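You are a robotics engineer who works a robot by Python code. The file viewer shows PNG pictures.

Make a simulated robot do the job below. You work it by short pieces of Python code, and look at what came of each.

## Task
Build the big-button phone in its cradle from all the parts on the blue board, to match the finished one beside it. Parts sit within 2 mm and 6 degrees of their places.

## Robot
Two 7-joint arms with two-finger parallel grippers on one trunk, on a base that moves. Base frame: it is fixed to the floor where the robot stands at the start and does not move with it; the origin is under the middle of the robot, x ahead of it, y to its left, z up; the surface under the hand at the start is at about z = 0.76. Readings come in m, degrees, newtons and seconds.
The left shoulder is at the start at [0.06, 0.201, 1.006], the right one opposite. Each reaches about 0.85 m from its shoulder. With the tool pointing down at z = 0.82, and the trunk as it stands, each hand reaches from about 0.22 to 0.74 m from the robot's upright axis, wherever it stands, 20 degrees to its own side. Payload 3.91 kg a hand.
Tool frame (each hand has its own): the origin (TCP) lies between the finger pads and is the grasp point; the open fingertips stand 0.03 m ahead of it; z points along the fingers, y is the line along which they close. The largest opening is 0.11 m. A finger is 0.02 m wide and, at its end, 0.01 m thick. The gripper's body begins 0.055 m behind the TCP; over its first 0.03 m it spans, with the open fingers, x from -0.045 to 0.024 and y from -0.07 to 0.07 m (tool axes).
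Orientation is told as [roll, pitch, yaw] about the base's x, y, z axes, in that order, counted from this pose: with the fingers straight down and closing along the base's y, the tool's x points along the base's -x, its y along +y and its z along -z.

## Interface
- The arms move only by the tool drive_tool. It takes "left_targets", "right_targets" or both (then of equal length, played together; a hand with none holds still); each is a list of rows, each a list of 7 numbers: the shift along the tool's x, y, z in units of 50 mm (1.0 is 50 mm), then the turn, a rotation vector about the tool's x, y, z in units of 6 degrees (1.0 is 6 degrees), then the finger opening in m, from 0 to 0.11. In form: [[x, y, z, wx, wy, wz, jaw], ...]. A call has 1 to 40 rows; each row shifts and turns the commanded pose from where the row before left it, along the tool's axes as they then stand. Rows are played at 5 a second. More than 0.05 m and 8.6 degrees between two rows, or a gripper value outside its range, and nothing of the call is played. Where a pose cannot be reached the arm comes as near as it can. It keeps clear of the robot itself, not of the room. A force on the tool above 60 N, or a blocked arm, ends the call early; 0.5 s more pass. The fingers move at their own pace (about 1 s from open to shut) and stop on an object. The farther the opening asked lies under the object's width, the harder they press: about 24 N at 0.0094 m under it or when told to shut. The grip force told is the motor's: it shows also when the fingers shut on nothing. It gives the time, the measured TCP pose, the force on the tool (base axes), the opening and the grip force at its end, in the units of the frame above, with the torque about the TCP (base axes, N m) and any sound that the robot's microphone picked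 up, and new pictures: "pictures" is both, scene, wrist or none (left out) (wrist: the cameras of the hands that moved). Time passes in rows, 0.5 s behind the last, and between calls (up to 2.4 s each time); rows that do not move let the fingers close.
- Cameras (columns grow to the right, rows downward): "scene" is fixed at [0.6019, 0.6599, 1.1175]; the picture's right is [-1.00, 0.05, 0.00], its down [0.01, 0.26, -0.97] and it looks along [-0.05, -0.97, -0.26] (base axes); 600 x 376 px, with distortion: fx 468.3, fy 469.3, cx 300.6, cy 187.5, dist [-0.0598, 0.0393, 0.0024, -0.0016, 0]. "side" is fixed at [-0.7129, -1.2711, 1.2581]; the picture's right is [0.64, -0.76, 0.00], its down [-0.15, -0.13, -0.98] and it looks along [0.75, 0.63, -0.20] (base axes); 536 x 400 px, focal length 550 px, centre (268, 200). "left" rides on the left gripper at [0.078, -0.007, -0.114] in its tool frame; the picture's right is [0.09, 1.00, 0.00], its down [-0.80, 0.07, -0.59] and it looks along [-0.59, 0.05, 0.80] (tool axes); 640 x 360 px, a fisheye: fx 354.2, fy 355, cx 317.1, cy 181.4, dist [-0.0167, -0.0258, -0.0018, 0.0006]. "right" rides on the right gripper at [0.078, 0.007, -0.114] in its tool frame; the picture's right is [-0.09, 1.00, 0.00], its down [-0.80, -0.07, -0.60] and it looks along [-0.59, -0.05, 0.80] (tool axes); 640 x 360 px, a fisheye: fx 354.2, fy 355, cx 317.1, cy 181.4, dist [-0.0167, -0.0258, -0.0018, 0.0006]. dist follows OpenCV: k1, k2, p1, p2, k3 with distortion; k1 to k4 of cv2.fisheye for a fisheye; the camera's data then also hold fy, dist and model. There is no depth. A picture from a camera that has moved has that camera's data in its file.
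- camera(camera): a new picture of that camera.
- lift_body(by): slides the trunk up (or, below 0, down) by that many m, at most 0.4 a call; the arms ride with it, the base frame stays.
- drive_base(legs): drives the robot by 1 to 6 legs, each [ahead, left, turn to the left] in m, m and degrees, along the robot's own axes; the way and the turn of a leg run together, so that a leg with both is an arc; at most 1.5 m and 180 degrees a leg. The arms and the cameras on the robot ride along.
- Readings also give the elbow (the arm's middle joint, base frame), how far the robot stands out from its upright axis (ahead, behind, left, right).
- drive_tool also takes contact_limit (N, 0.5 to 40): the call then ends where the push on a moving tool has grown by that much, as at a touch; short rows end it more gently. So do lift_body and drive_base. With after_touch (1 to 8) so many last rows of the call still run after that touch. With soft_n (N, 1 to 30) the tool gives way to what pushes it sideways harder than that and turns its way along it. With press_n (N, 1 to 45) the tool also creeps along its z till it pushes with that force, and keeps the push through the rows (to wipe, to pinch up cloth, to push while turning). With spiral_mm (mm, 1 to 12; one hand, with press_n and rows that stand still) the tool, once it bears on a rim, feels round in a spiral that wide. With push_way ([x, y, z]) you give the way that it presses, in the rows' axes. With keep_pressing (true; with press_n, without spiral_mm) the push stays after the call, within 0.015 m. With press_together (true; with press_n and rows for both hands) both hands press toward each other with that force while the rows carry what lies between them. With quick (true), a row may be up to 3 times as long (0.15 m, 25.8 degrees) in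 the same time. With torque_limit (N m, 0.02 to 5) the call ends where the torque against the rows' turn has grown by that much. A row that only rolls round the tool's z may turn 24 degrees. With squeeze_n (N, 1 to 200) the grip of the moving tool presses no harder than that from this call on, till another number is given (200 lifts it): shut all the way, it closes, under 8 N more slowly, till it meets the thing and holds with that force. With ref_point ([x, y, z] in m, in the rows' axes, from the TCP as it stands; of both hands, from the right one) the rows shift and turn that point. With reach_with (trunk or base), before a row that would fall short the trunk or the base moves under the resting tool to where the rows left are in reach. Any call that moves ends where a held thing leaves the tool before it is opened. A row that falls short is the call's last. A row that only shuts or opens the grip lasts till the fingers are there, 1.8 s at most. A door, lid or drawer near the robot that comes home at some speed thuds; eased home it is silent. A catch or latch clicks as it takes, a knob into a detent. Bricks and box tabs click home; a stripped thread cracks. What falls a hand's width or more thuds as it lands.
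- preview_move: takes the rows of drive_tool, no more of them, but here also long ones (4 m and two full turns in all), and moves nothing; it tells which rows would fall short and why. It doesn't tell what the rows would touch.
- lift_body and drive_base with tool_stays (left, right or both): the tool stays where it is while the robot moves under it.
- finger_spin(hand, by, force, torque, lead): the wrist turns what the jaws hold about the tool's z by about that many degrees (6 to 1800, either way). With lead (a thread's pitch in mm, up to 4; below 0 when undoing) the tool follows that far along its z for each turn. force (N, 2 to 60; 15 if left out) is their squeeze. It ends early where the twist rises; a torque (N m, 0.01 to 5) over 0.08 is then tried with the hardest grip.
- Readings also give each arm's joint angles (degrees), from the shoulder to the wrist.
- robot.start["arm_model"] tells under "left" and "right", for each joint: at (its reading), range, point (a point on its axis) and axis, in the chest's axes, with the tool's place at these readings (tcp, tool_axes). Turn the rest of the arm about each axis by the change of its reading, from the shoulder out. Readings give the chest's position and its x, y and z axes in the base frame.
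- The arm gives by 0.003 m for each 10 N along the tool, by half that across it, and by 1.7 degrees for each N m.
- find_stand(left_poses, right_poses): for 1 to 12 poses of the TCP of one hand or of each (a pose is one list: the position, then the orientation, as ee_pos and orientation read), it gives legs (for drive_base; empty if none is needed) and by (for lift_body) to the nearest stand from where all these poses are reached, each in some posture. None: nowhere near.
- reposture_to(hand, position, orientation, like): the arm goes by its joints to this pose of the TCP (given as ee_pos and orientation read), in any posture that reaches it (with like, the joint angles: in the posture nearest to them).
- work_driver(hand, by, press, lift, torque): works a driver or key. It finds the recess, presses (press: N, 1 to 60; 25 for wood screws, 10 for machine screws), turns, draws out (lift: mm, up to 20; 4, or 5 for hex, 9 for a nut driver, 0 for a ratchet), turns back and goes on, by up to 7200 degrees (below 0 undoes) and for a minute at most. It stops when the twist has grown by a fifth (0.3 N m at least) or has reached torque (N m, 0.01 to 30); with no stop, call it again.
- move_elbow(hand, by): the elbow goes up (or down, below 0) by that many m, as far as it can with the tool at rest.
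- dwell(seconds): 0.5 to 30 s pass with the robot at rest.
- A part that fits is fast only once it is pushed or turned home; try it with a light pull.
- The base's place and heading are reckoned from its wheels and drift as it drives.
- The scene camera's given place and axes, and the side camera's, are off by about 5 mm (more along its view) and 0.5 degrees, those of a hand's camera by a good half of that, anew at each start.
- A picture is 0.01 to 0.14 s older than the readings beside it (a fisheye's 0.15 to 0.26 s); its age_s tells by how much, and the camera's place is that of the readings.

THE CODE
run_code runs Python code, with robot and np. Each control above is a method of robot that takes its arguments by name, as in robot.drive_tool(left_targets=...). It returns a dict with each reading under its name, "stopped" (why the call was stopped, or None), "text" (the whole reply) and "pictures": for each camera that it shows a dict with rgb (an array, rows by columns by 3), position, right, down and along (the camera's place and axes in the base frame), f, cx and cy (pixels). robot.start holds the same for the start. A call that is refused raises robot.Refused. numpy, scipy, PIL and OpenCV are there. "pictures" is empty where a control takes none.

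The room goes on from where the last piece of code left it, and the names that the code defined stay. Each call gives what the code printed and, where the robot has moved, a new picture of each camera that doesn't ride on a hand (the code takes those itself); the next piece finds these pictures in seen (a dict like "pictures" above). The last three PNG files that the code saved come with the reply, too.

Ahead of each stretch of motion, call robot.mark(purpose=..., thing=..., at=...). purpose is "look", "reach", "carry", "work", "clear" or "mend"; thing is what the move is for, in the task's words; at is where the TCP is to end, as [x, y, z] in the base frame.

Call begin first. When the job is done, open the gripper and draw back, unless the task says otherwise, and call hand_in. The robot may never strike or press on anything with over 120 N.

Request:
begin()

```text
The code runs in /workdir/runs/start0.
clock: 0.0
left_ee_pos: [0.4449, -0.0253, 1.0124]
left_orientation: [0.0, 0.0, 0.0]
left_contact_force: [0.1, -0.3, -1.0]
left_torque: [-0.02, -0.02, -0.01]
left_width: 0.1103
left_grip_force: 0.0
left_joint angles: [-39.6, 37.0, -4.7, 81.5, -13.9, 74.0, 40.8]
left_elbow: [0.2162, 0.1742, 1.3072]
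right_ee_pos: [0.3068, -0.3243, 1.0107]
right_orientation: [0.1, 0.0, 0.0]
right_contact_force: [-0.3, 0.6, 0.3]
right_torque: [-0.03, 0.02, 0.02]
right_width: 0.1103
right_grip_force: 0.1
right_joint angles: [13.4, -8.2, 3.4, 115.9, -20.6, 69.9, -3.3]
right_elbow: [0.015, -0.3052, 1.324]
trunk travel left (down, up): [-0.45, 0.14]
robot x, y, heading: [0.0004, -0.0019, -0.2]
stands out: [0.498, 0.287, 0.298, 0.394]
chest position: [0.0007, -0.0013, 1.0054]
chest axes: [[1.0, 0.0, -0.0013], [0.0, 1.0, 0.0008], [0.0013, -0.0008, 1.0]]
at 0 s; pictures: scene, side
```

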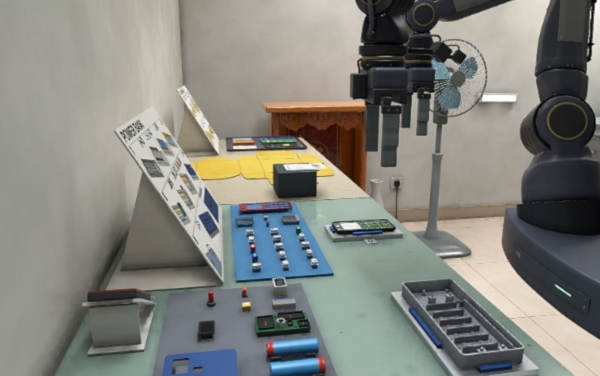

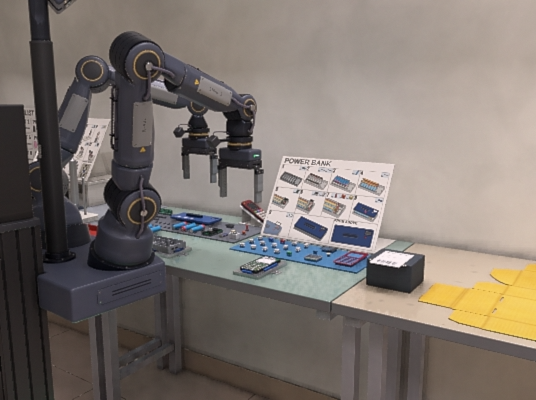

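```python
from PIL import Image
import json
print(robot.start.keys())
for k,v in robot.start.items():
    if k not in('pictures',): print(k, v)
pics={}
for c in ['scene','side','left','right']:
    r=robot.camera(camera=c)
    p=r['pictures'][c]
    pics[c]=p
    print(c,{k:v for k,v in p.items() if k!='rgb'})
Image.fromarray(pics['left']['rgb']).resize((1280,720),Image.LANCZOS).save('l.png')
Image.fromarray(pics['right']['rgb']).resize((1280,720),Image.LANCZOS).save('r.png')
Image.fromarray(pics['scene']['rgb']).resize((1800,1128),Image.LANCZOS).save('s.png')
```

```text
dict_keys(['stopped', 'text', 'clock', 'left_ee_pos', 'left_orientation', 'left_contact_force', 'left_torque', 'left_width', 'left_grip_force', 'left_joint angles', 'left_elbow', 'right_ee_pos', 'right_orientation', 'right_contact_force', 'right_torque', 'right_width', 'right_grip_force', 'right_joint angles', 'right_elbow', 'trunk travel left (down, up)', 'robot x, y, heading', 'stands out', 'chest position', 'chest axes', 'pictures', 'arm_model'])
stopped None
text clock: 0.0
left_ee_pos: [0.4449, -0.0253, 1.0124]
left_orientation: [0.0, 0.0, 0.0]
left_contact_force: [0.1, -0.3, -1.0]
left_torque: [-0.02, -0.02, -0.01]
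left_width: 0.1103
left_grip_force: 0.0
left_joint angles: [-39.6, 37.0, -4.7, 81.5, -13.9, 74.0, 40.8]
left_elbow: [0.2162, 0.1742, 1.3072]
right_ee_pos: [0.3068, -0.3243, 1.0107]
right_orientation: [0.1, 0.0, 0.0]
right_contact_force: [-0.3, 0.6, 0.3]
right_torque: [-0.03, 0.02, 0.02]
right_width: 0.1103
right_grip_force: 0.1
right_joint angles: [13.4, -8.2, 3.4, 115.9, -20.6, 69.9, -3.3]
right_elbow: [0.015, -0.3052, 1.324]
trunk travel left (down, up): [-0.45, 0.14]
robot x, y, heading: [0.0004, -0.0019, -0.2]
stands out: [0.498, 0.287, 0.298, 0.394]
chest position: [0.0007, -0.0013, 1.0054]
chest axes: [[1.0, 0.0, -0.0013], [0.0, 1.0, 0.0008], [0.0013, -0.0008, 1.0]]
clock 0.0
left_ee_pos [0.4449, -0.0253, 1.0124]
left_orientation [0.0, 0.0, 0.0]
left_contact_force [0.1, -0.3, -1.0]
left_torque [-0.02, -0.02, -0.01]
left_width 0.1103
left_grip_force 0.0
left_joint angles [-39.6, 37.0, -4.7, 81.5, -13.9, 74.0, 40.8]
left_elbow [0.2162, 0.1742, 1.3072]
right_ee_pos [0.3068, -0.3243, 1.0107]
right_orientation [0.1, 0.0, 0.0]
right_contact_force [-0.3, 0.6, 0.3]
right_torque [-0.03, 0.02, 0.02]
right_width 0.1103
right_grip_force 0.1
right_joint angles [13.4, -8.2, 3.4, 115.9, -20.6, 69.9, -3.3]
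right_elbow [0.015, -0.3052, 1.324]
trunk travel left (down, up) [-0.45, 0.14]
robot x, y, heading [0.0004, -0.0019, -0.2]
stands out [0.498, 0.287, 0.298, 0.394]
chest position [0.0007, -0.0013, 1.0054]
chest axes [[1.0, 0.0, -0.0013], [0.0, 1.0, 0.0008], [0.0013, -0.0008, 1.0]]
arm_model {'left': {'at': [-39.56, 36.96, -4.7, 81.5, -13.95, 73.97, 40.83], 'range': [[-129.0, 129.0], [-84.0, 118.0], [-147.0, 147.0], [2.0, 152.0], [-164.0, 164.0], [-115.0, 115.0], [-172.0, 172.0]], 'point': [[0.0589, 0.1469, -0.151], [0.0587, 0.2022, 0.0001], [0.1056, 0.1936, 0.0896], [0.215, 0.1735, 0.2985], [0.2876, 0.1107, 0.2711], [0.442, -0.0226, 0.2129], [0.4421, -0.0227, 0.1429]], 'axis': [[-0.0012, 0.3437, 0.9391], [0.6373, 0.724, -0.2641], [-0.4624, 0.085, -0.8826], [0.5846, 0.7777, -0.2313], [-0.7278, 0.6286, 0.2743], [0.6538, 0.7567, 0.0005], [-0.0018, 0.0009, 1.0]], 'slides': [False, False, False, False, False, False, False], 'tcp': [0.4424, -0.0228, 0.0079], 'tool_axes': [[-1.0, 0.0, -0.0018], [0.0, 1.0, -0.0009], [0.0018, -0.0009, -1.0]]}, 'right': {'at': [13.39, -8.21, 3.35, 115.92, -20.56, 69.85, -3.33], 'range': [[-129.0, 129.0], [-84.0, 118.0], [-147.0, 147.0], [2.0, 152.0], [-164.0, 164.0], [-115.0, 115.0], [-172.0, 172.0]], 'point': [[0.0589, -0.1455, -0.1508], [0.0587, -0.2006, 0.0005], [0.0445, -0.2318, 0.0959], [0.0113, -0.3045, 0.3186], [0.105, -0.31, 0.2844], [0.3039, -0.3216, 0.2116], [0.3041, -0.3217, 0.1416]], 'axis': [[0.0012, 0.3421, -0.9397], [0.2312, 0.9141, 0.3331], [-0.1401, -0.3076, 0.9412], [0.1746, 0.928, 0.3292], [0.9378, -0.0548, -0.3428], [0.0581, 0.9983, -0.0007], [0.0017, -0.0008, -1.0]], 'slides': [False, False, False, False, False, False, False], 'tcp': [0.3043, -0.3218, 0.0066], 'tool_axes': [[-1.0, 0.0001, -0.0017], [0.0001, 1.0, -0.0008], [0.0017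, -0.0008, -1.0]]}}
scene {'position': array([0.6019, 0.6599, 1.1175]), 'right': array([-0.9986,  0.0525,  0.    ]), 'down': array([ 0.0135,  0.2564, -0.9665]), 'along': array([-0.0508, -0.9651, -0.2568]), 'f': 468.3, 'cx': 300.6, 'cy': 187.5, 'fy': 469.3, 'dist': array([-0.0598,  0.0393,  0.0024, -0.0016,  0.    ]), 'model': 'radial', 'age_s': 0.08}
side {'position': array([-0.7129, -1.2711,  1.2581]), 'right': array([ 0.6443, -0.7648,  0.    ]), 'down': array([-0.1519, -0.128 , -0.9801]), 'along': array([ 0.7495,  0.6314, -0.1987]), 'f': 549.5, 'cx': 268.0, 'cy': 200.0, 'age_s': 0.074}
left {'position': array([ 0.3668, -0.0312,  1.1262]), 'right': array([-0.0878,  0.9961,  0.001 ]), 'down': array([0.8024, 0.0701, 0.5927]), 'along': array([ 0.5903,  0.0528, -0.8055]), 'f': 354.2, 'cx': 317.1, 'cy': 181.4, 'fy': 355.0, 'dist': array([-0.0167, -0.0258, -0.0018,  0.0006]), 'model': 'fisheye', 'age_s': 0.214}
right {'position': array([ 0.2285, -0.3162,  1.1264]), 'right': array([ 8.710e-02,  9.962e-01, -2.000e-04]), 'down': array([ 0.8019, -0.07  ,  0.5933]), 'along': array([ 0.5911, -0.0518, -0.805 ]), 'f': 354.2, 'cx': 317.1, 'cy': 181.4, 'fy': 355.0, 'dist': array([-0.0167, -0.0258, -0.0018,  0.0006]), 'model': 'fisheye', 'age_s': 0.228}
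at 0 s; pictures: l.png, r.png, s.png
```

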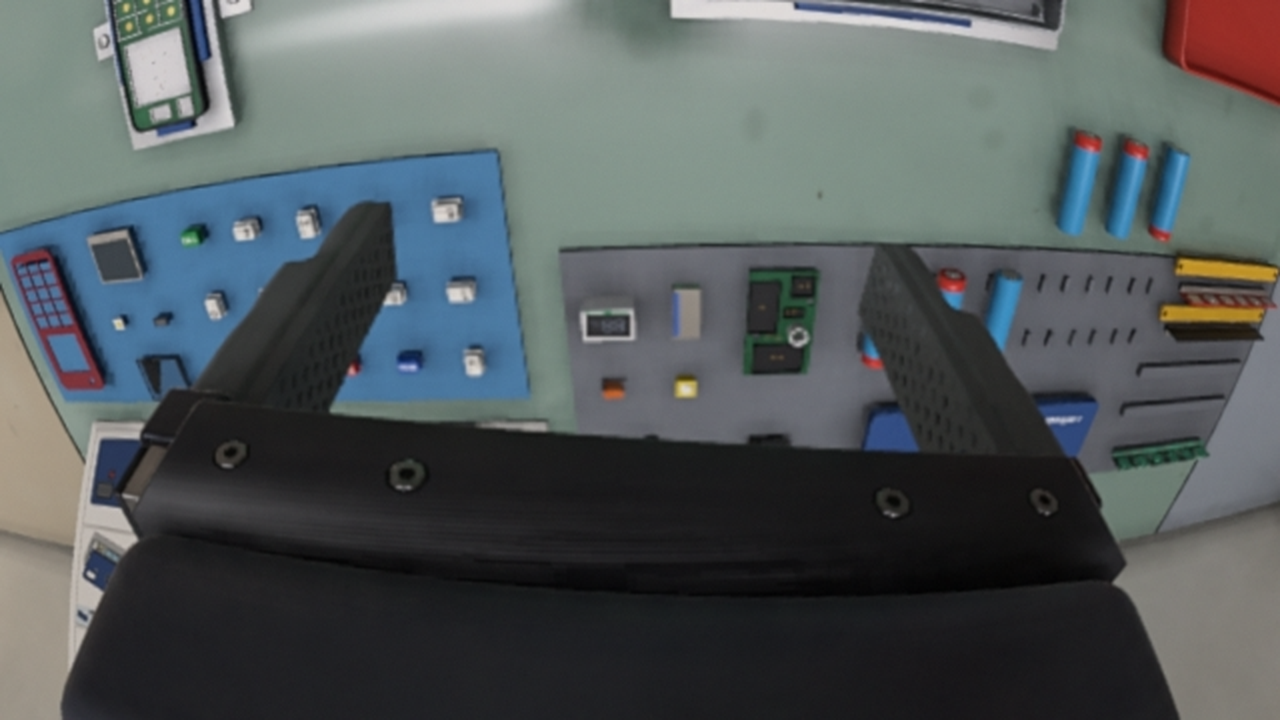

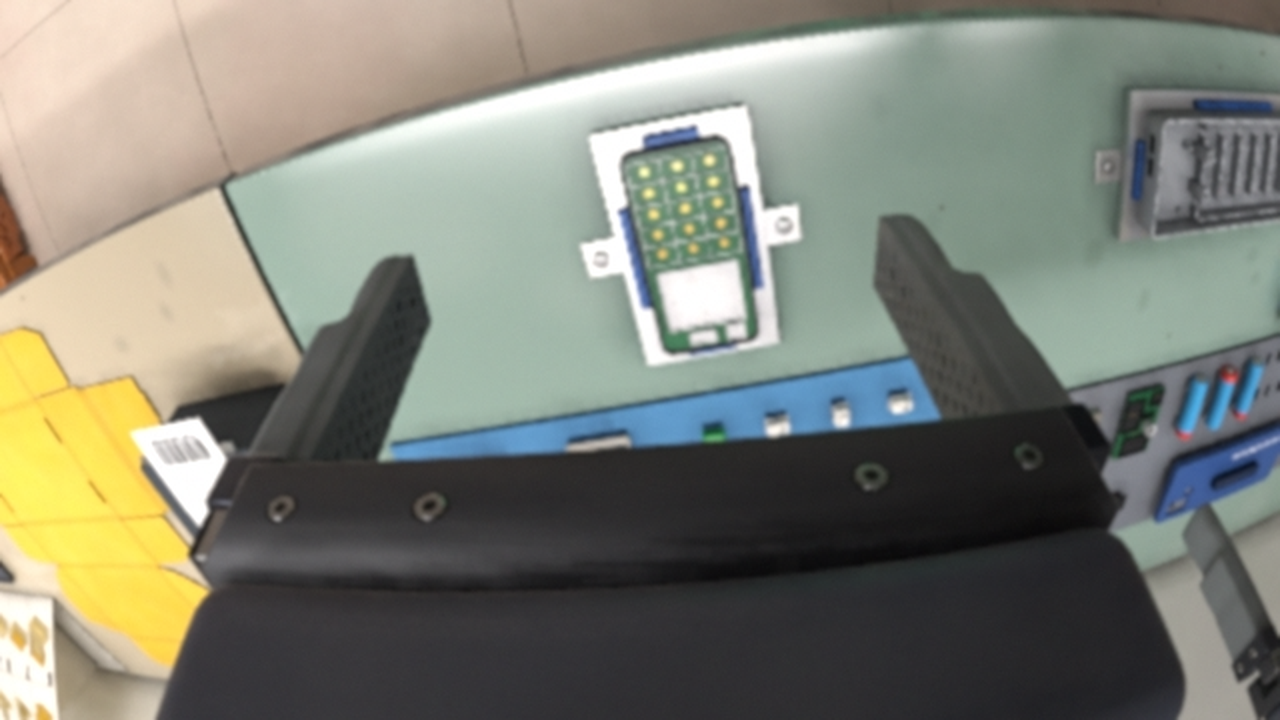

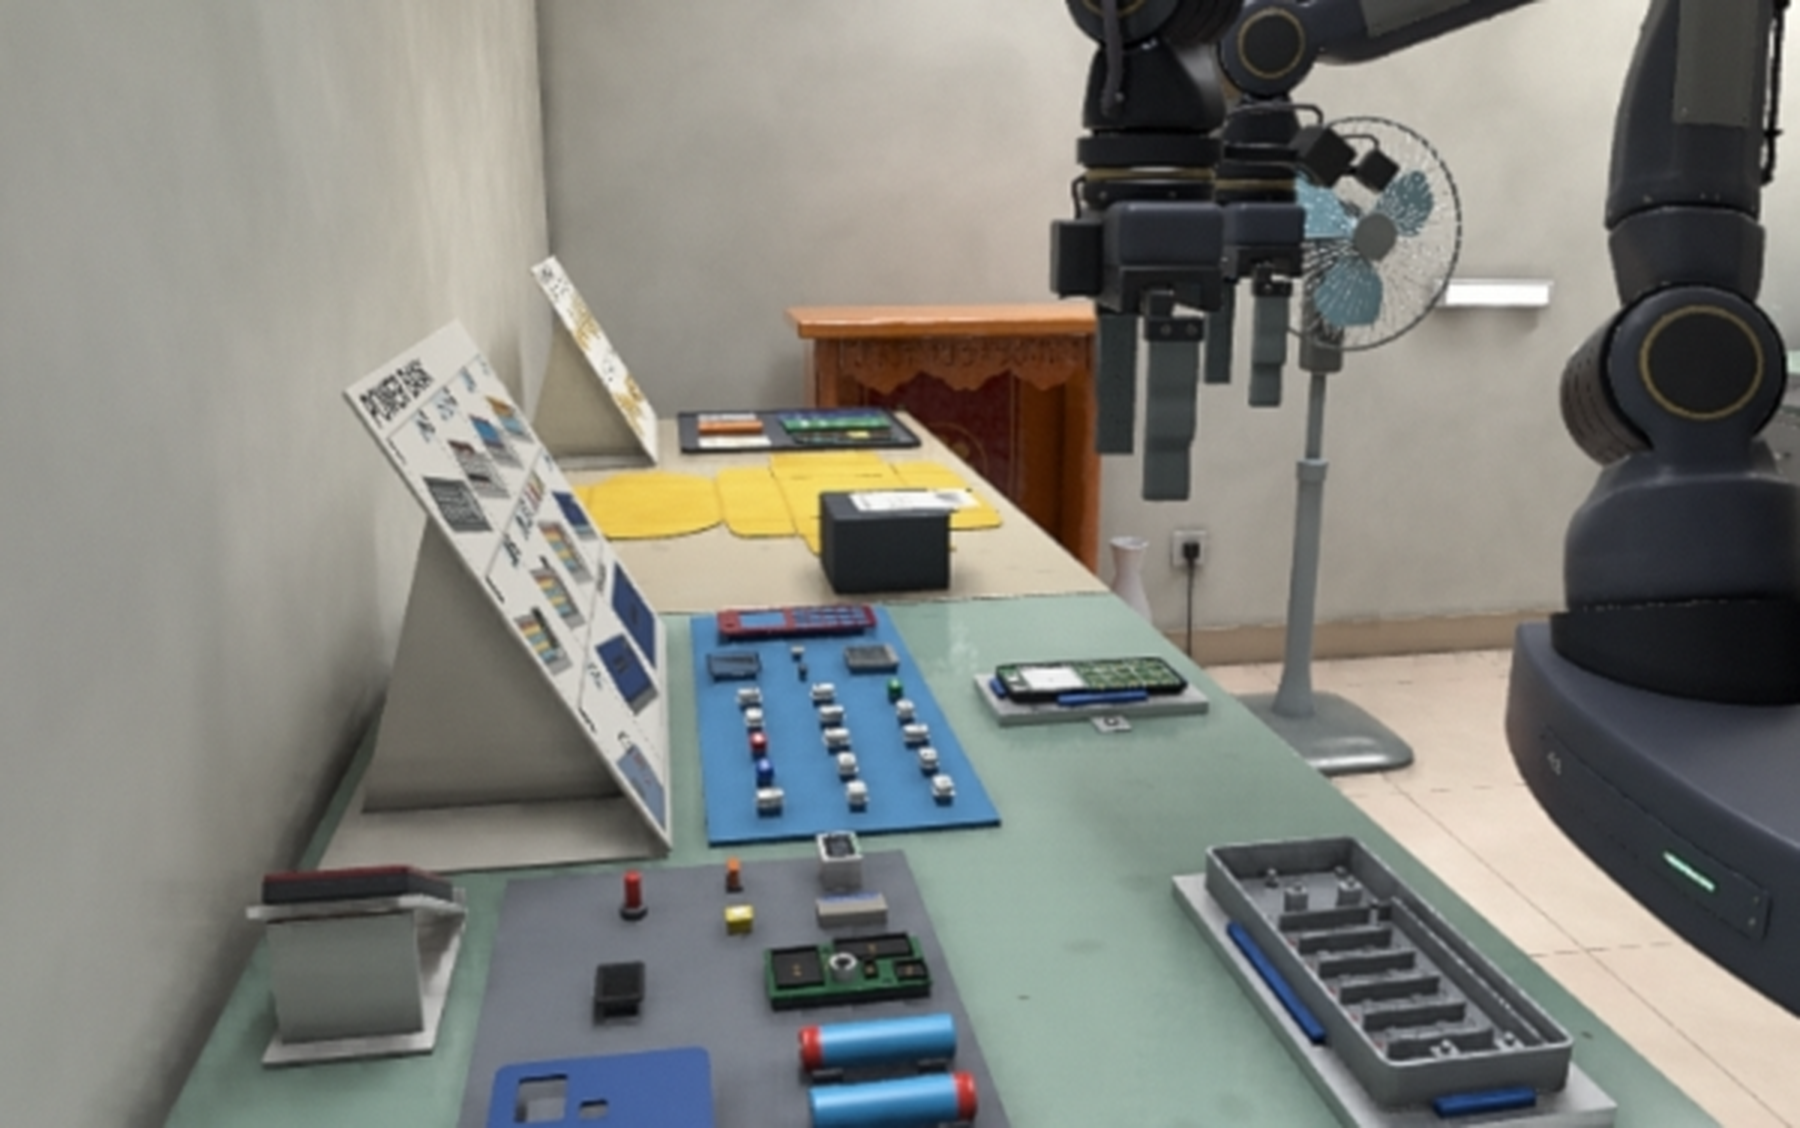

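```python
def crop(p,box,s,name):
    im=Image.fromarray(p['rgb'] if isinstance(p,dict) else p).crop(box)
    im=im.resize((int(im.width*s),int(im.height*s)),Image.BICUBIC); im.save(name)
crop(pics['side'],(130,140,430,320),5,'a.png')
crop(pics['left'],(0,0,290,220),5,'b.png')
crop(pics['scene'],(200,180,420,300),7,'c.png')
```

```text
at 0 s; pictures: a.png, b.png, c.png
```

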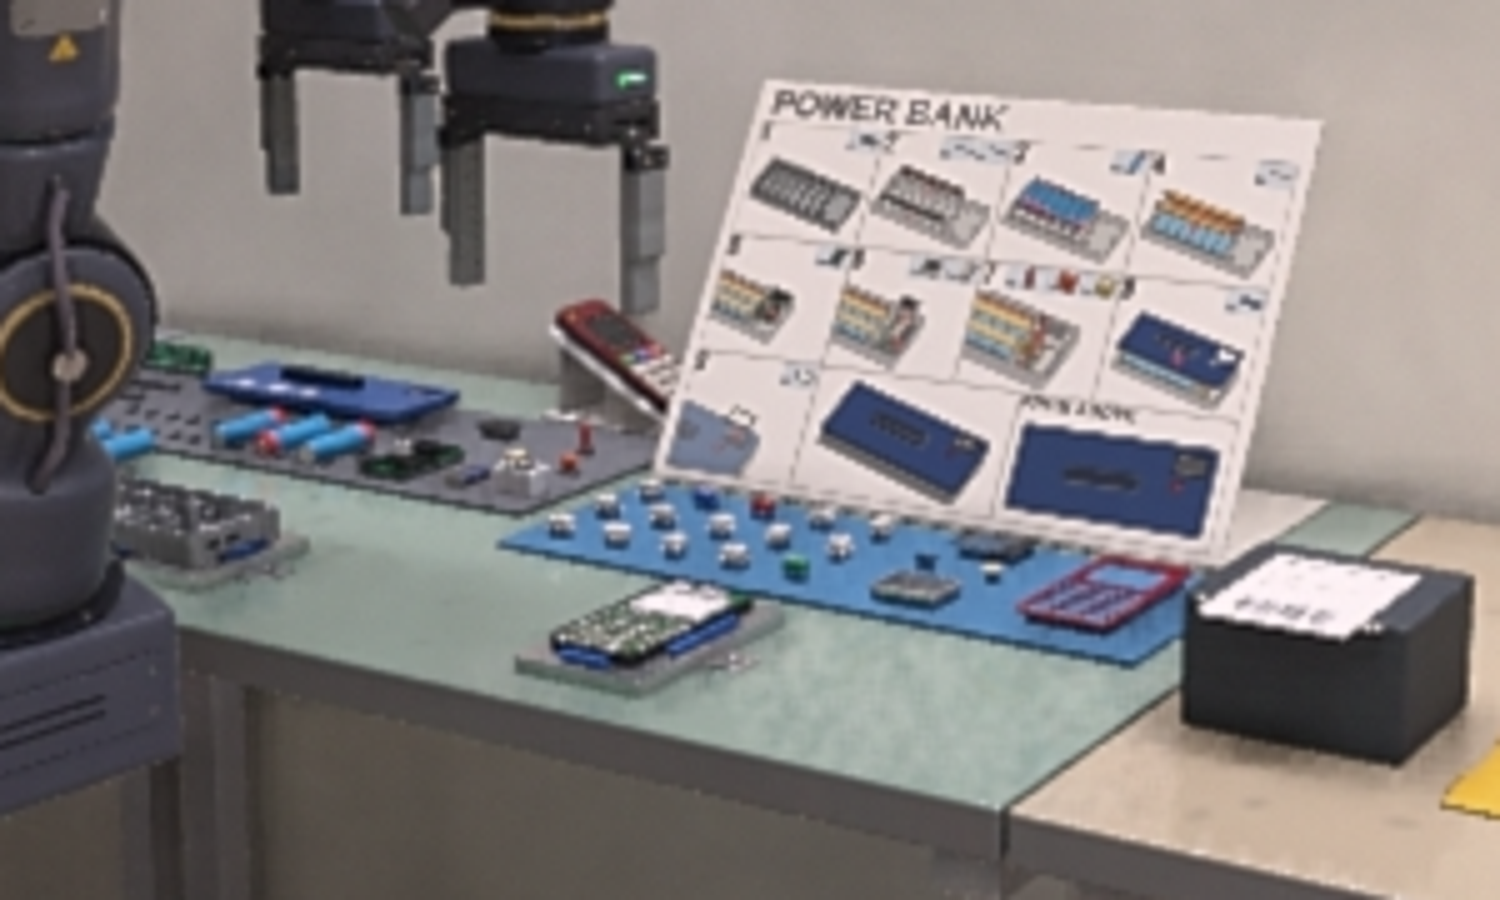

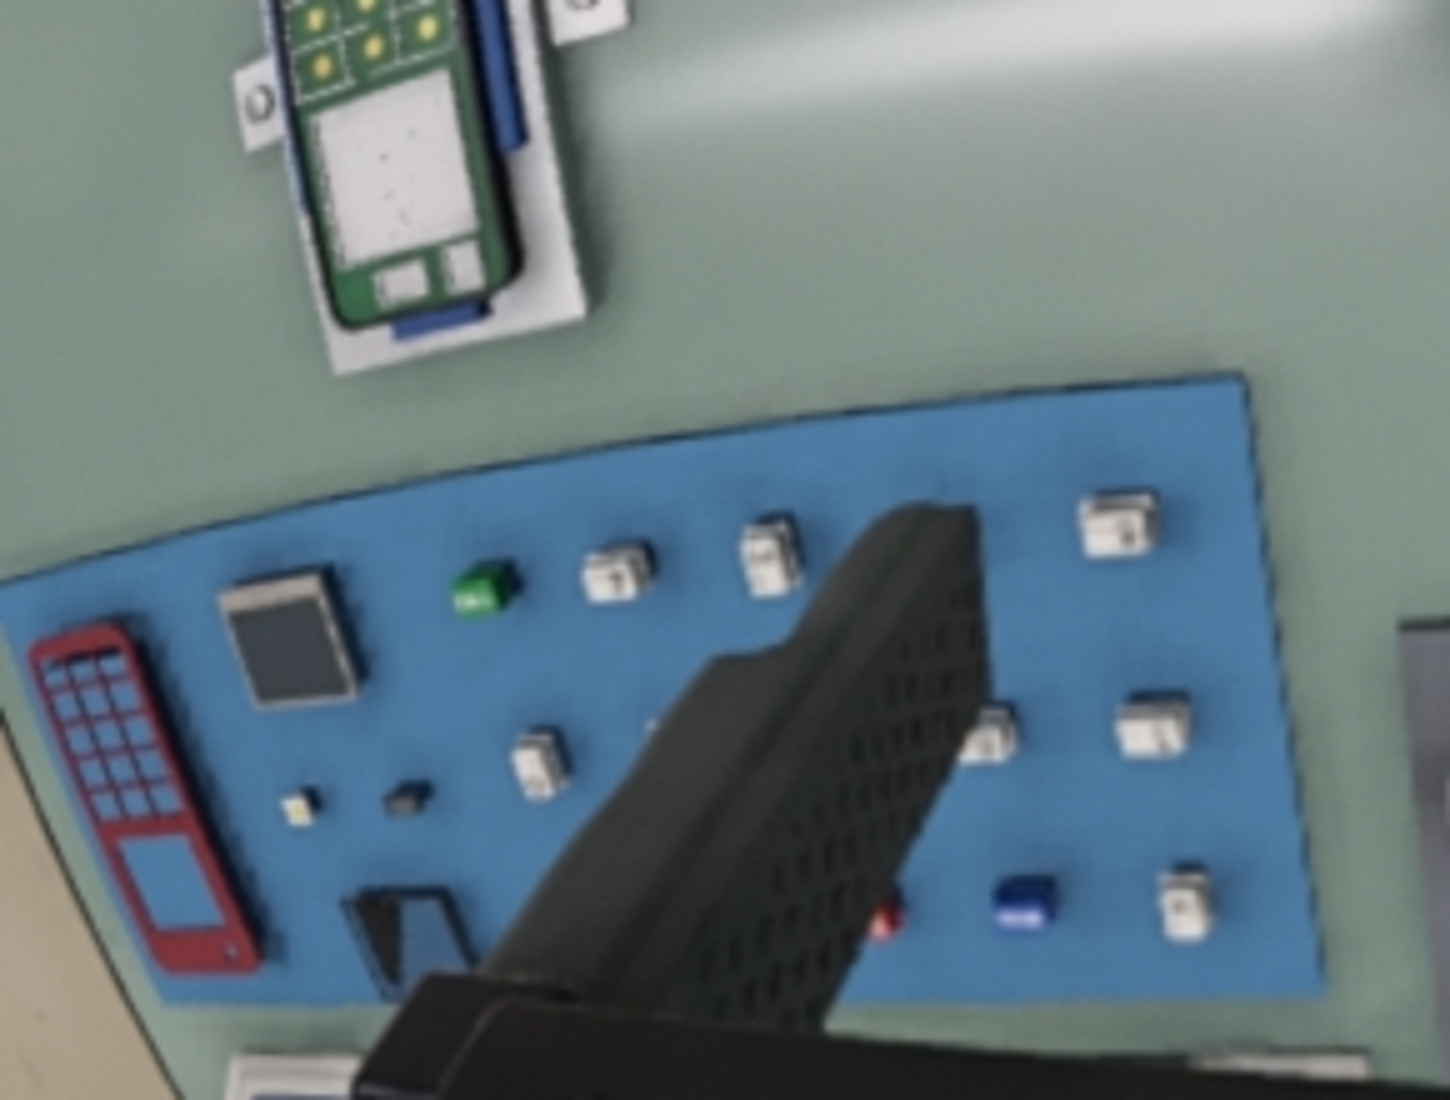

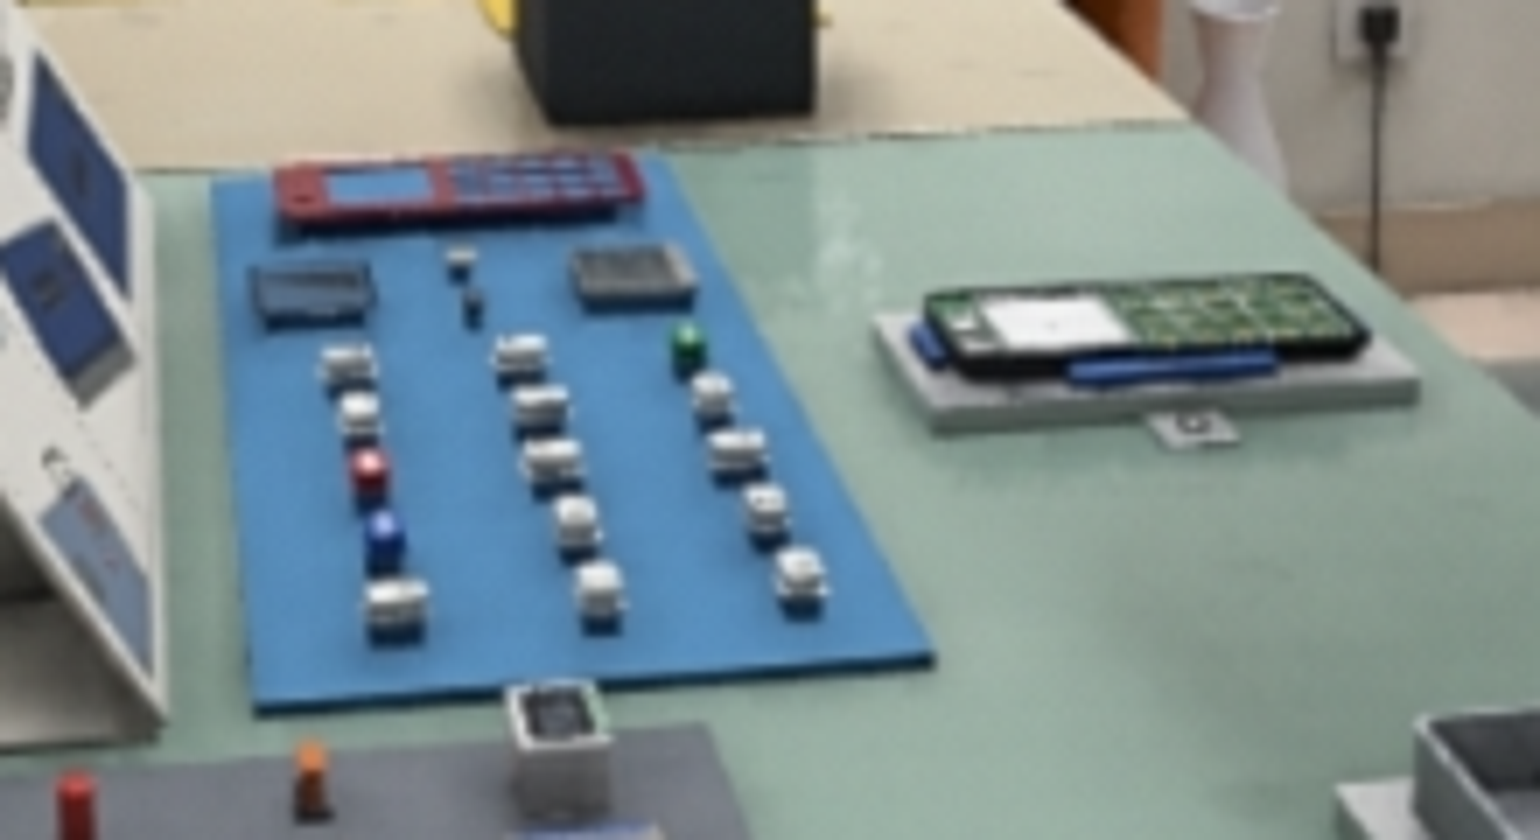

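```python
import cv2, numpy as np
from scipy.spatial.transform import Rotation as Rot
np.set_printoptions(precision=4,suppress=True,linewidth=160)
R0=np.diag([-1.,1,-1])
def Rof(o): return Rot.from_euler('xyz',o,degrees=True).as_matrix()@R0
def oof(R): return Rot.from_matrix(R@R0.T).as_euler('xyz',degrees=True)
def camR(p):
    M=np.array([p['right'],p['down'],p['along']],float).T
    u,_,vt=np.linalg.svd(M); return u@vt
def proj(p,X):
    X=np.atleast_2d(np.array(X,float)); c=(X-p['position'])@camR(p)
    fx=p['f']; fy=p.get('fy',fx); m=p.get('model')
    if m=='fisheye':
        r=np.hypot(c[:,0],c[:,1]); th=np.arctan2(r,c[:,2]); k=p['dist']
        td=th*(1+k[0]*th**2+k[1]*th**4+k[2]*th**6+k[3]*th**8); s=td/np.maximum(r,1e-12)
        x,y=c[:,0]*s,c[:,1]*s
    else:
        x,y=c[:,0]/c[:,2],c[:,1]/c[:,2]
        if m=='radial':
            k1,k2,p1,p2,k3=p['dist']; r2=x*x+y*y; g=1+k1*r2+k2*r2**2+k3*r2**3
            x,y=x*g+2*p1*x*y+p2*(r2+2*x*x), y*g+p1*(r2+2*y*y)+2*p2*x*y
    return np.stack([p['cx']+fx*x,p['cy']+fy*y],1)
def ray(p,uv):
    uv=np.atleast_2d(np.array(uv,float)); fx=p['f']; fy=p.get('fy',fx); m=p.get('model')
    x=(uv[:,0]-p['cx'])/fx; y=(uv[:,1]-p['cy'])/fy
    if m=='fisheye':
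        td=np.hypot(x,y); th=td.copy(); k=p['dist']
        for _ in range(30): th=td/(1+k[0]*th**2+k[1]*th**4+k[2]*th**6+k[3]*th**8)
        s=np.sin(th)/np.maximum(td,1e-12); d=np.stack([x*s,y*s,np.cos(th)],1)
    else:
        if m=='radial':
            q=cv2.undistortPoints(np.stack([x,y],1)[:,None,:],np.eye(3),np.array(p['dist'],float))[:,0]; x,y=q[:,0],q[:,1]
        d=np.stack([x,y,np.ones_like(x)],1); d/=np.linalg.norm(d,axis=1)[:,None]
    return d@camR(p).T
def onz(p,uv,z):
    d=ray(p,uv); t=(z-p['position'][2])/d[:,2]; return p['position']+d*t[:,None]
def tri(obs):
    A=np.zeros((3,3)); b=np.zeros(3)
    for p,uv in obs:
        d=ray(p,uv)[0]; M=np.eye(3)-np.outer(d,d); A+=M; b+=M@p['position']
    X=np.linalg.solve(A,b)
    return X,[ (proj(p,X)[0]-np.array(uv)).round(1) for p,uv in obs]
def ortho(p,x0,x1,y0,y1,z,res=0.0002,img=None,interp=cv2.INTER_CUBIC):
    # up = +x, left = +y
    xs=np.arange(x1,x0,-res); ys=np.arange(y1,y0,-res)
    X,Y=np.meshgrid(xs,ys,indexing='ij'); P=np.stack([X.ravel(),Y.ravel(),np.full(X.size,z)],1)
    uv=proj(p,P).reshape(X.shape+(2,)).astype(np.float32)
    return cv2.remap(p['rgb'] if img is None else img,uv[...,0],uv[...,1],interp)
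L,Rr,S,Sd=pics['left'],pics['right'],pics['scene'],pics['side']
print('board near-left corner',tri([(L,(248.6,74.6)),(S,(200+935/7,180+655/7)),(Sd,(130+497/5,140+543/5)),(Rr,(456,179))]))
print('board far-left',tri([(L,(264.5,198.5)),(S,(200+253/7,180+706/7))]))
print('green key',tri([(L,(96,119)),(S,(200+688/7,180+338/7)),(Sd,(130+796/5,140+562/5))]))
print('model top',tri([(S,(88,292)),(Sd,(130+590/5,140+300/5))]))
print('model bottom',tri([(S,(150,293)),(Sd,(130+690/5,140+380/5))]))
print('cradle corner',tri([(L,(117,63)),(Rr,(389.5,171)),(S,(200+930/7,180+412/7))]))
a=ortho(L,0.28,0.72,-0.56,0.0,0.765,0.0005); b=ortho(Rr,0.28,0.72,-0.56,0.0,0.765,0.0005)
Image.fromarray(a).save('a.png');Image.fromarray(b).save('b.png')
crop(S,(70,270,190,376),8,'c.png')
```

```text
board near-left corner (array([ 0.5032, -0.1132,  0.7524]), [array([-15.2,   1.6]), array([-0.9, -1. ]), array([6.4, 2.7]), array([24.4, -9.1])])
board far-left (array([ 0.6726, -0.0756,  0.758 ]), [array([-0.2,  0.7]), array([0.5, 0.4])])
green key (array([ 0.5528, -0.2935,  0.7733]), [array([2.2, 0.6]), array([ 1.8, -0.2]), array([ 1.2, -0.3])])
model top (array([0.8334, 0.1288, 0.8413]), [array([2.4, 4.6]), array([ 0.8, -1.4])])
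model bottom (array([0.7991, 0.0079, 0.7897]), [array([-2.5, -4.4]), array([-1.1,  1.7])])
cradle corner (array([ 0.4838, -0.2506,  0.766 ]), [array([3.1, 2.2]), array([-2.5, -0.5]), array([ 1.4, -1. ])])
at 0 s; pictures: a.png, b.png, c.png
```

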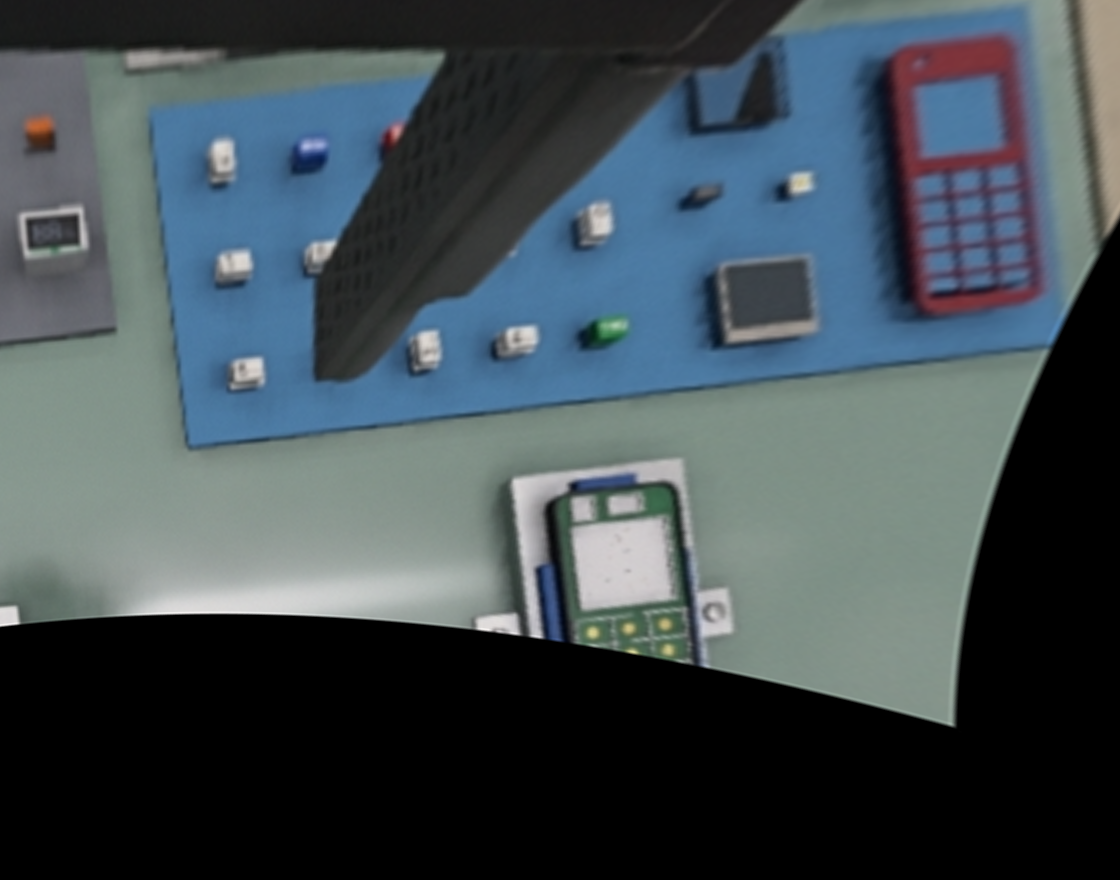

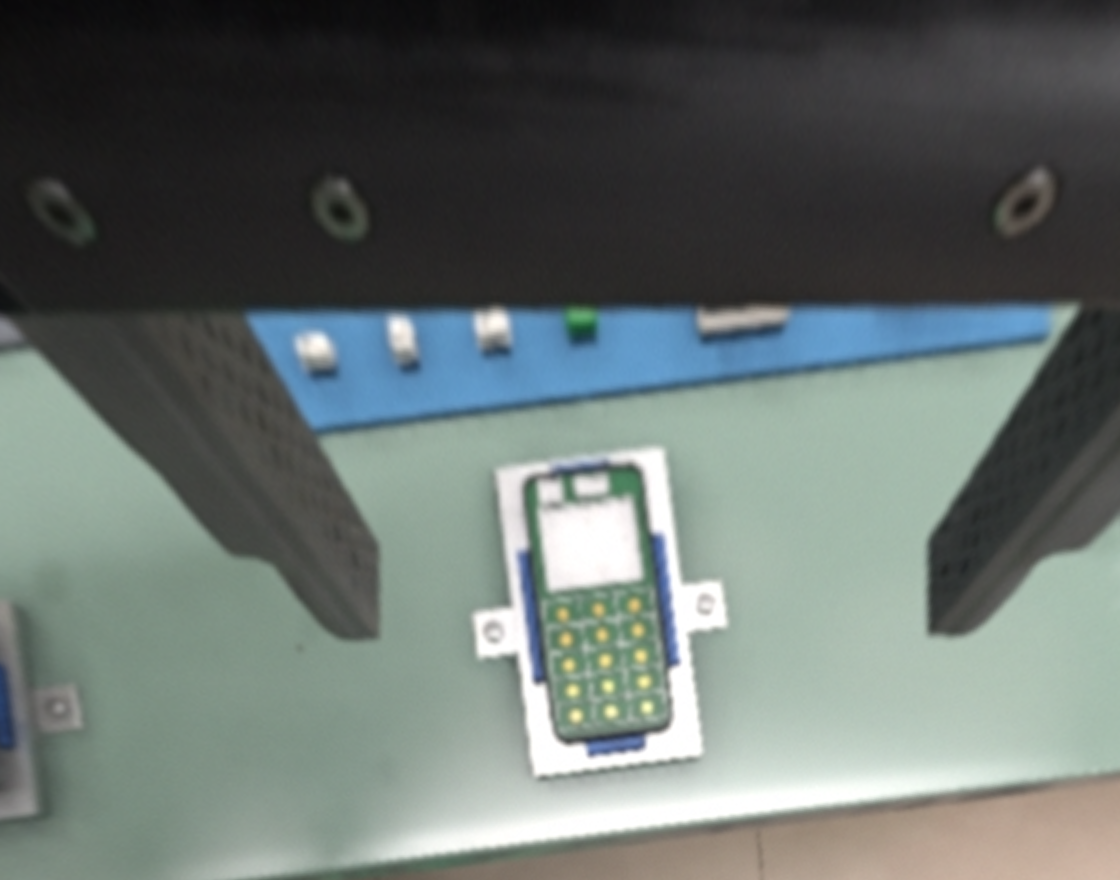

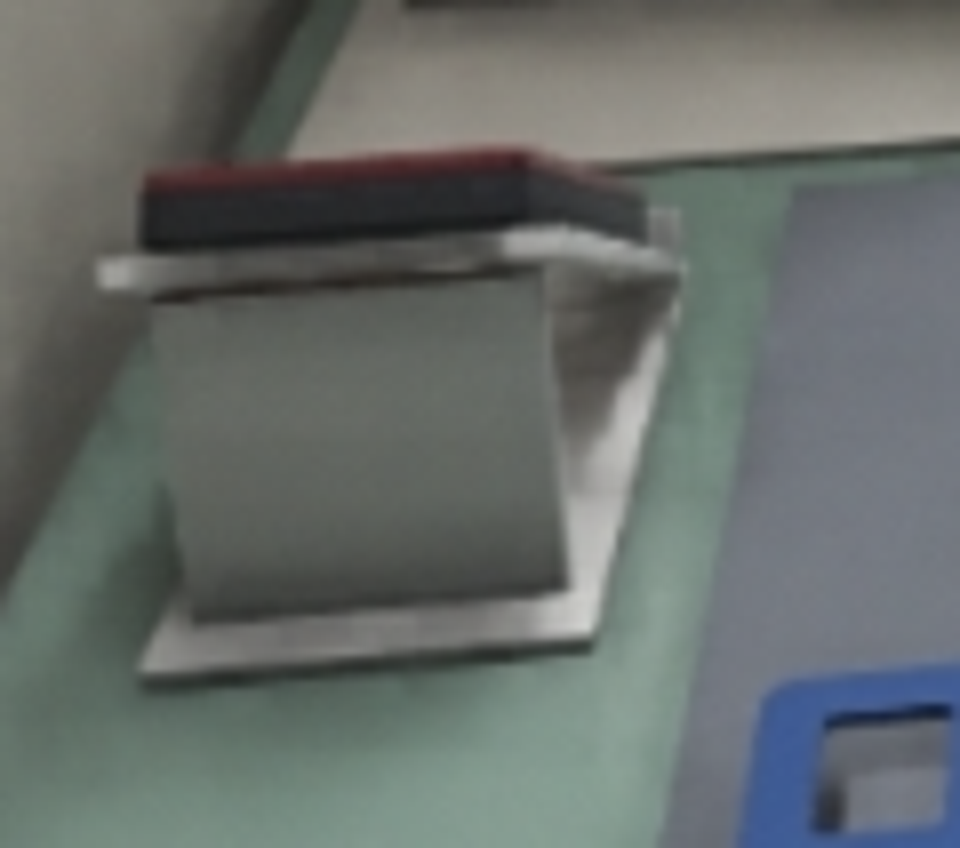

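```python
def snap(c,n=6):
    acc=[]
    for i in range(n):
        p=robot.camera(camera=c)['pictures'][c]; acc.append(p['rgb'].astype(np.float32))
    q=dict(p); q['f32']=np.mean(acc,0); q['rgb']=np.clip(q['f32']+.5,0,255).astype(np.uint8); q['sd']=float(np.std(acc,0).mean())
    return q
L=snap('left');Rr=snap('right');S=snap('scene');Sd=snap('side')
print(L['sd'],Rr['sd'],S['sd'],Sd['sd'])
print(L['f32'][120,188:202].mean(1).round(0)); print(Rr['f32'][125,432:446].mean(1).round(0))
print(L['f32'][4:18,400].mean(1).round(0)); print(Rr['f32'][160,302:320].mean(1).round(0))
crop(Rr,(270,40,420,200),7,'a.png'); crop(Sd,(225,185,285,235),18,'b.png')
print('poster top-left',tri([(S,(115,131)),(Sd,(130+767/5,140+79/5))]))
print('poster top-right',tri([(S,(152.5,106.5)),(Sd,(130+1322/5,140+121/5))]))
print('poster bottom-left',tri([(S,(223,281)),(Sd,(130+652/5,140+468/5))]))
print('model top near corner',tri([(S,(70+525/8,270+150/8)),(Sd,(130+556/5,140+312/5))]))
print('stand base', onz(S,[(70+140/8,270+675/8),(70+592/8,270+640/8)],0.762))
r=robot.find_stand(left_poses=[[0.66,-0.30,0.80,0,0,7],[0.62,-0.48,0.80,0,0,7],[0.37,-0.3,0.80,0,0,7],[0.37,-0.3,0.80,0,0,97],[0.37,-0.3,0.80,0,0,-83]]); print(r['text'])
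r=robot.find_stand(right_poses=[[0.66,-0.30,0.80,0,0,7],[0.62,-0.48,0.80,0,0,7],[0.37,-0.3,0.80,0,0,7],[0.37,-0.3,0.80,0,0,97],[0.37,-0.3,0.80,0,0,-83]]); print(r['text'])
```

```text
3.917478322982788 4.520240783691406 0.6633675694465637 0.6629859209060669
[ 44.  43.  37.  39.  39.  34.  35.  42.  68. 105. 121. 125. 125. 124.]
[141. 141. 141. 141. 136. 124. 105.  88.  79.  79.  80.  81.  82.  82.]
[121. 204. 228. 231. 230. 221. 199. 170. 164. 164. 164. 164. 163. 162.]
[159. 158. 157. 156. 154. 153. 152. 150. 148. 146. 143. 140. 137. 136. 143. 171. 210. 240.]
poster top-left (array([ 0.839, -0.037,  1.021]), [array([0.2, 0.9]), array([ 0.1, -0.4])])
poster top-right (array([ 0.8887, -0.4527,  1.0209]), [array([0.1, 0.3]), array([ 0. , -0.2])])
poster bottom-left (array([ 0.6914, -0.0562,  0.7651]), [array([1.2, 1.9]), array([ 0.6, -0.9])])
model top near corner (array([0.7796, 0.1159, 0.84  ]), [array([1.7, 3. ]), array([ 0.6, -1. ])])
stand base [[0.8454 0.1319 0.762 ]
 [0.7758 0.1252 0.762 ]]
legs: [[0.225, -0.375, 0.0]]
by: -0.2
legs: [[0.15, 0.0, 0.0]]
by: 0.1
at 0 s; pictures: scene, side, a.png, b.png
```

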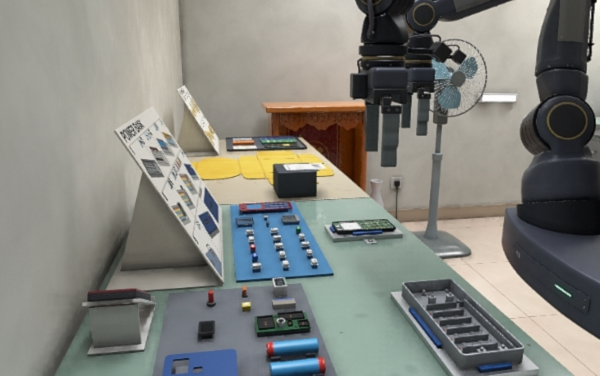

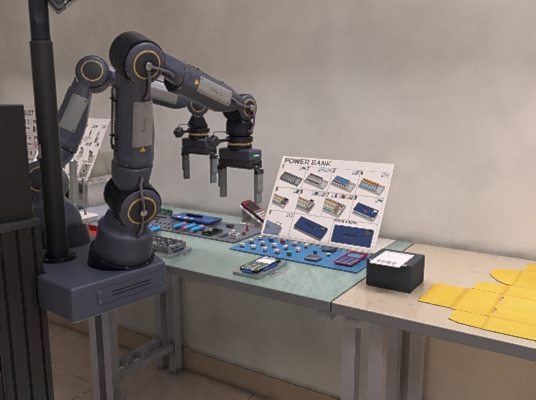

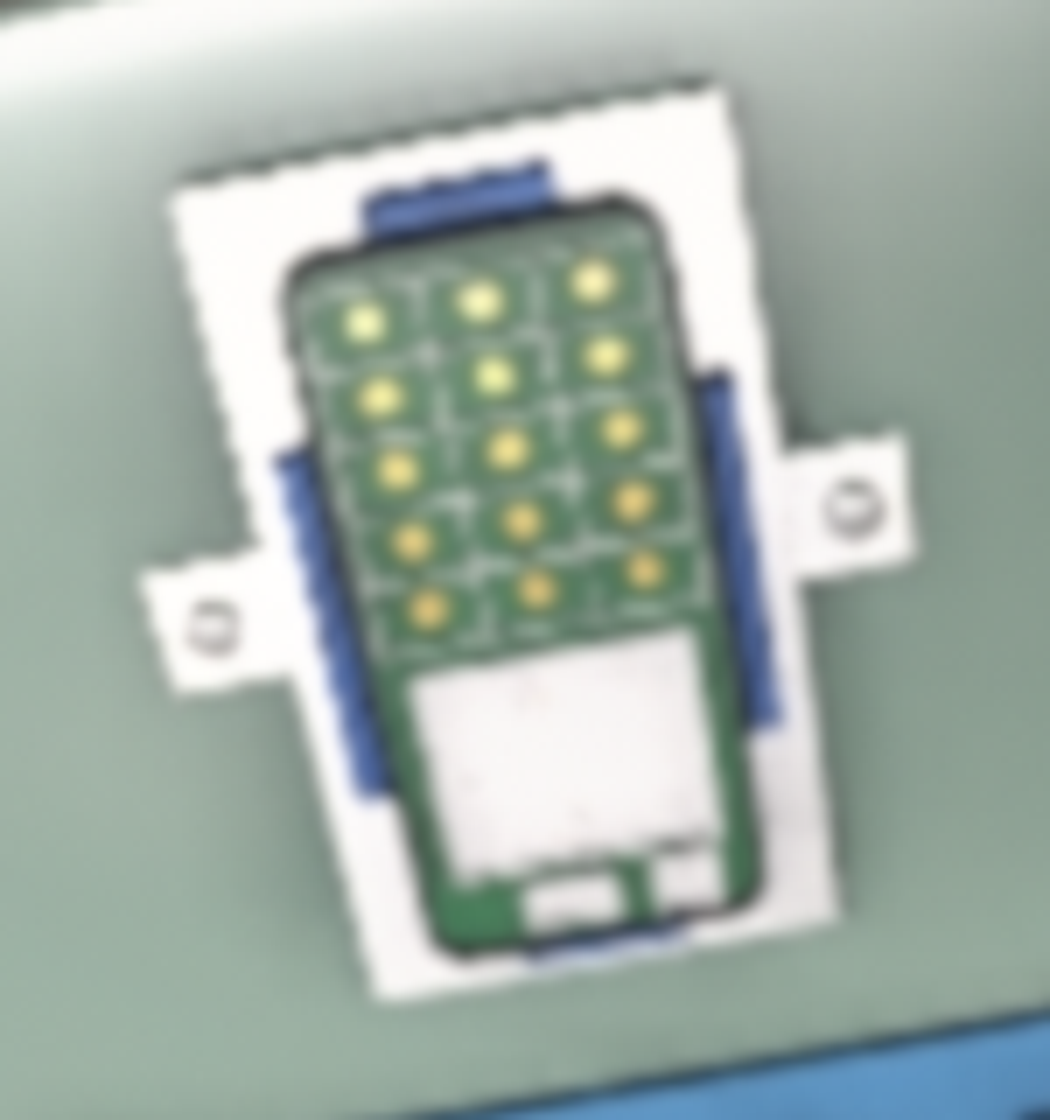

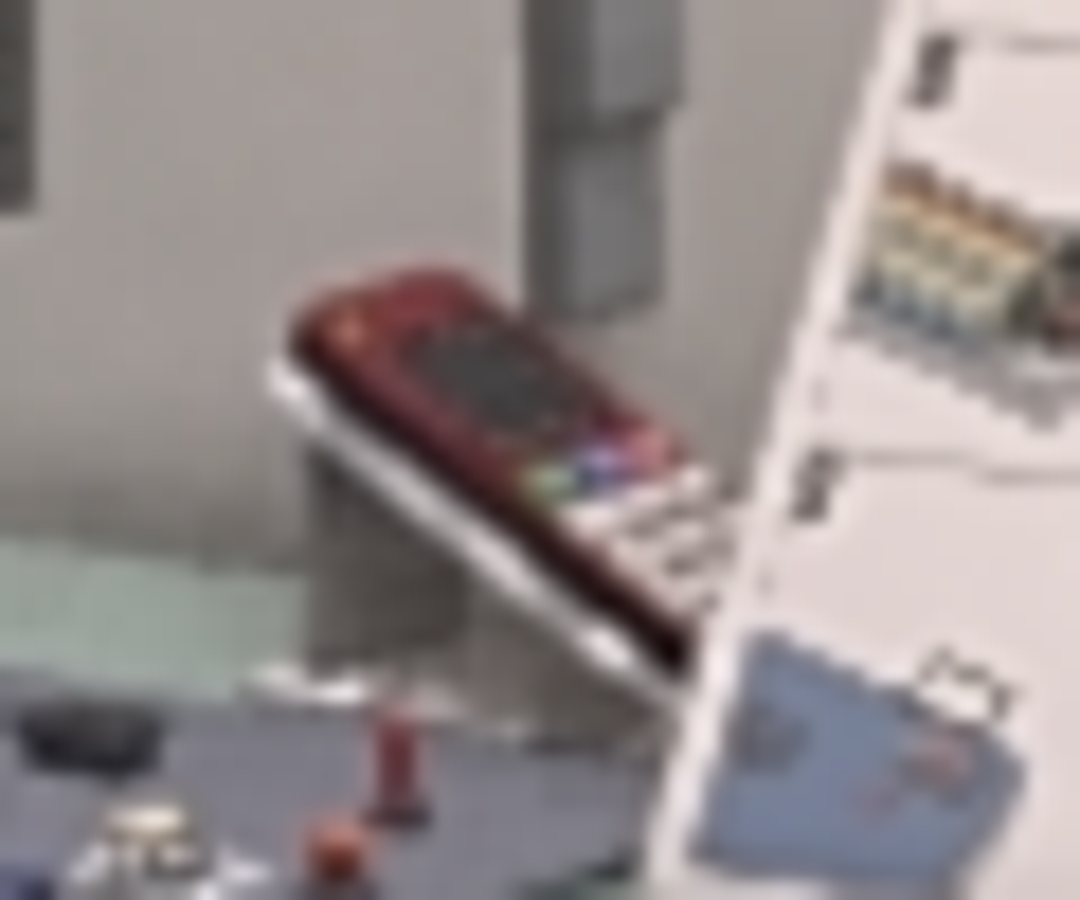

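```python
import time
from scipy.spatial.transform import Slerp
state={'r':robot.start}
def pose(h):
    r=state['r']; return np.array(r[h+'_ee_pos'],float),Rof(r[h+'_orientation'])
def rows_from(p0,Ra,seq):
    rows=[]; p,R=p0,Ra
    for q,Q,j in seq:
        d=R.T@(q-p)/0.05; w=Rot.from_matrix(R.T@Q).as_rotvec(degrees=True)/6
        rows.append([*map(float,d),*map(float,w),float(j)]); p,R=q,Q
    return rows
def prev(h,pos,o):
    p,R=pose(h); rows=rows_from(p,R,[(np.array(pos,float),Rof(o),0.05)])
    return robot.preview_move(**{h+'_targets':rows})['text']
for pos,o in [([0.665,-0.29,0.805],[0,0,7]),([0.625,-0.47,0.80],[0,0,7]),([0.67,-0.37,0.80],[0,0,7]),([0.37,-0.3,0.81],[0,0,97]),([0.37,-0.3,0.81],[0,0,-83]),([0.645,-0.115,0.805],[0,0,97])]:
    print(pos,o,prev('right',pos,o))
CAML=np.array([0.078,-0.007,-0.114])
for pos,o in [([0.745,0.04,0.895],[0,-22,15]),([0.76,0.045,0.89],[0,-25,20]),([0.75,0.045,0.885],[0,-20,20])]:
    R=Rof(o); c=np.array(pos)+R@CAML; t=np.array([0.815,0.034,0.795])-c
    print(pos,o,'cam',c,'dist',np.linalg.norm(t),'ang to tool z',np.degrees(np.arccos(t@R[:,2]/np.linalg.norm(t))),'cos n',-t@np.array([0.05,-0.5,0.87])/np.linalg.norm(t))
    print(prev('left',pos,o))
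```

```text
[0.665, -0.29, 0.805] [0, 0, 7] every row is in reach
[0.625, -0.47, 0.8] [0, 0, 7] every row is in reach
[0.67, -0.37, 0.8] [0, 0, 7] every row is in reach
[0.37, -0.3, 0.81] [0, 0, 97] every row is in reach
[0.37, -0.3, 0.81] [0, 0, -83] every row is in reach
[0.645, -0.115, 0.805] [0, 0, 97] every row is in reach
[0.745, 0.04, 0.895] [0, -22, 15] cam [0.6357 0.0035 0.9715] dist 0.2534240561868587 ang to tool z 24.02710522314396 cos n 0.630716397192327
every row is in reach
[0.76, 0.045, 0.89] [0, -25, 20] cam [ 0.6507 -0.0022  0.9604] dist 0.23590699647667612 ang to tool z 20.92306492389282 cos n 0.651783666442632
every row is in reach
[0.75, 0.045, 0.885] [0, -20, 20] cam [0.6469 0.     0.9654] dist 0.24180899124961763 ang to tool z 25.542379465176015 cos n 0.648752629188834
every row is in reach
at 0 s; pictures: scene, side
```

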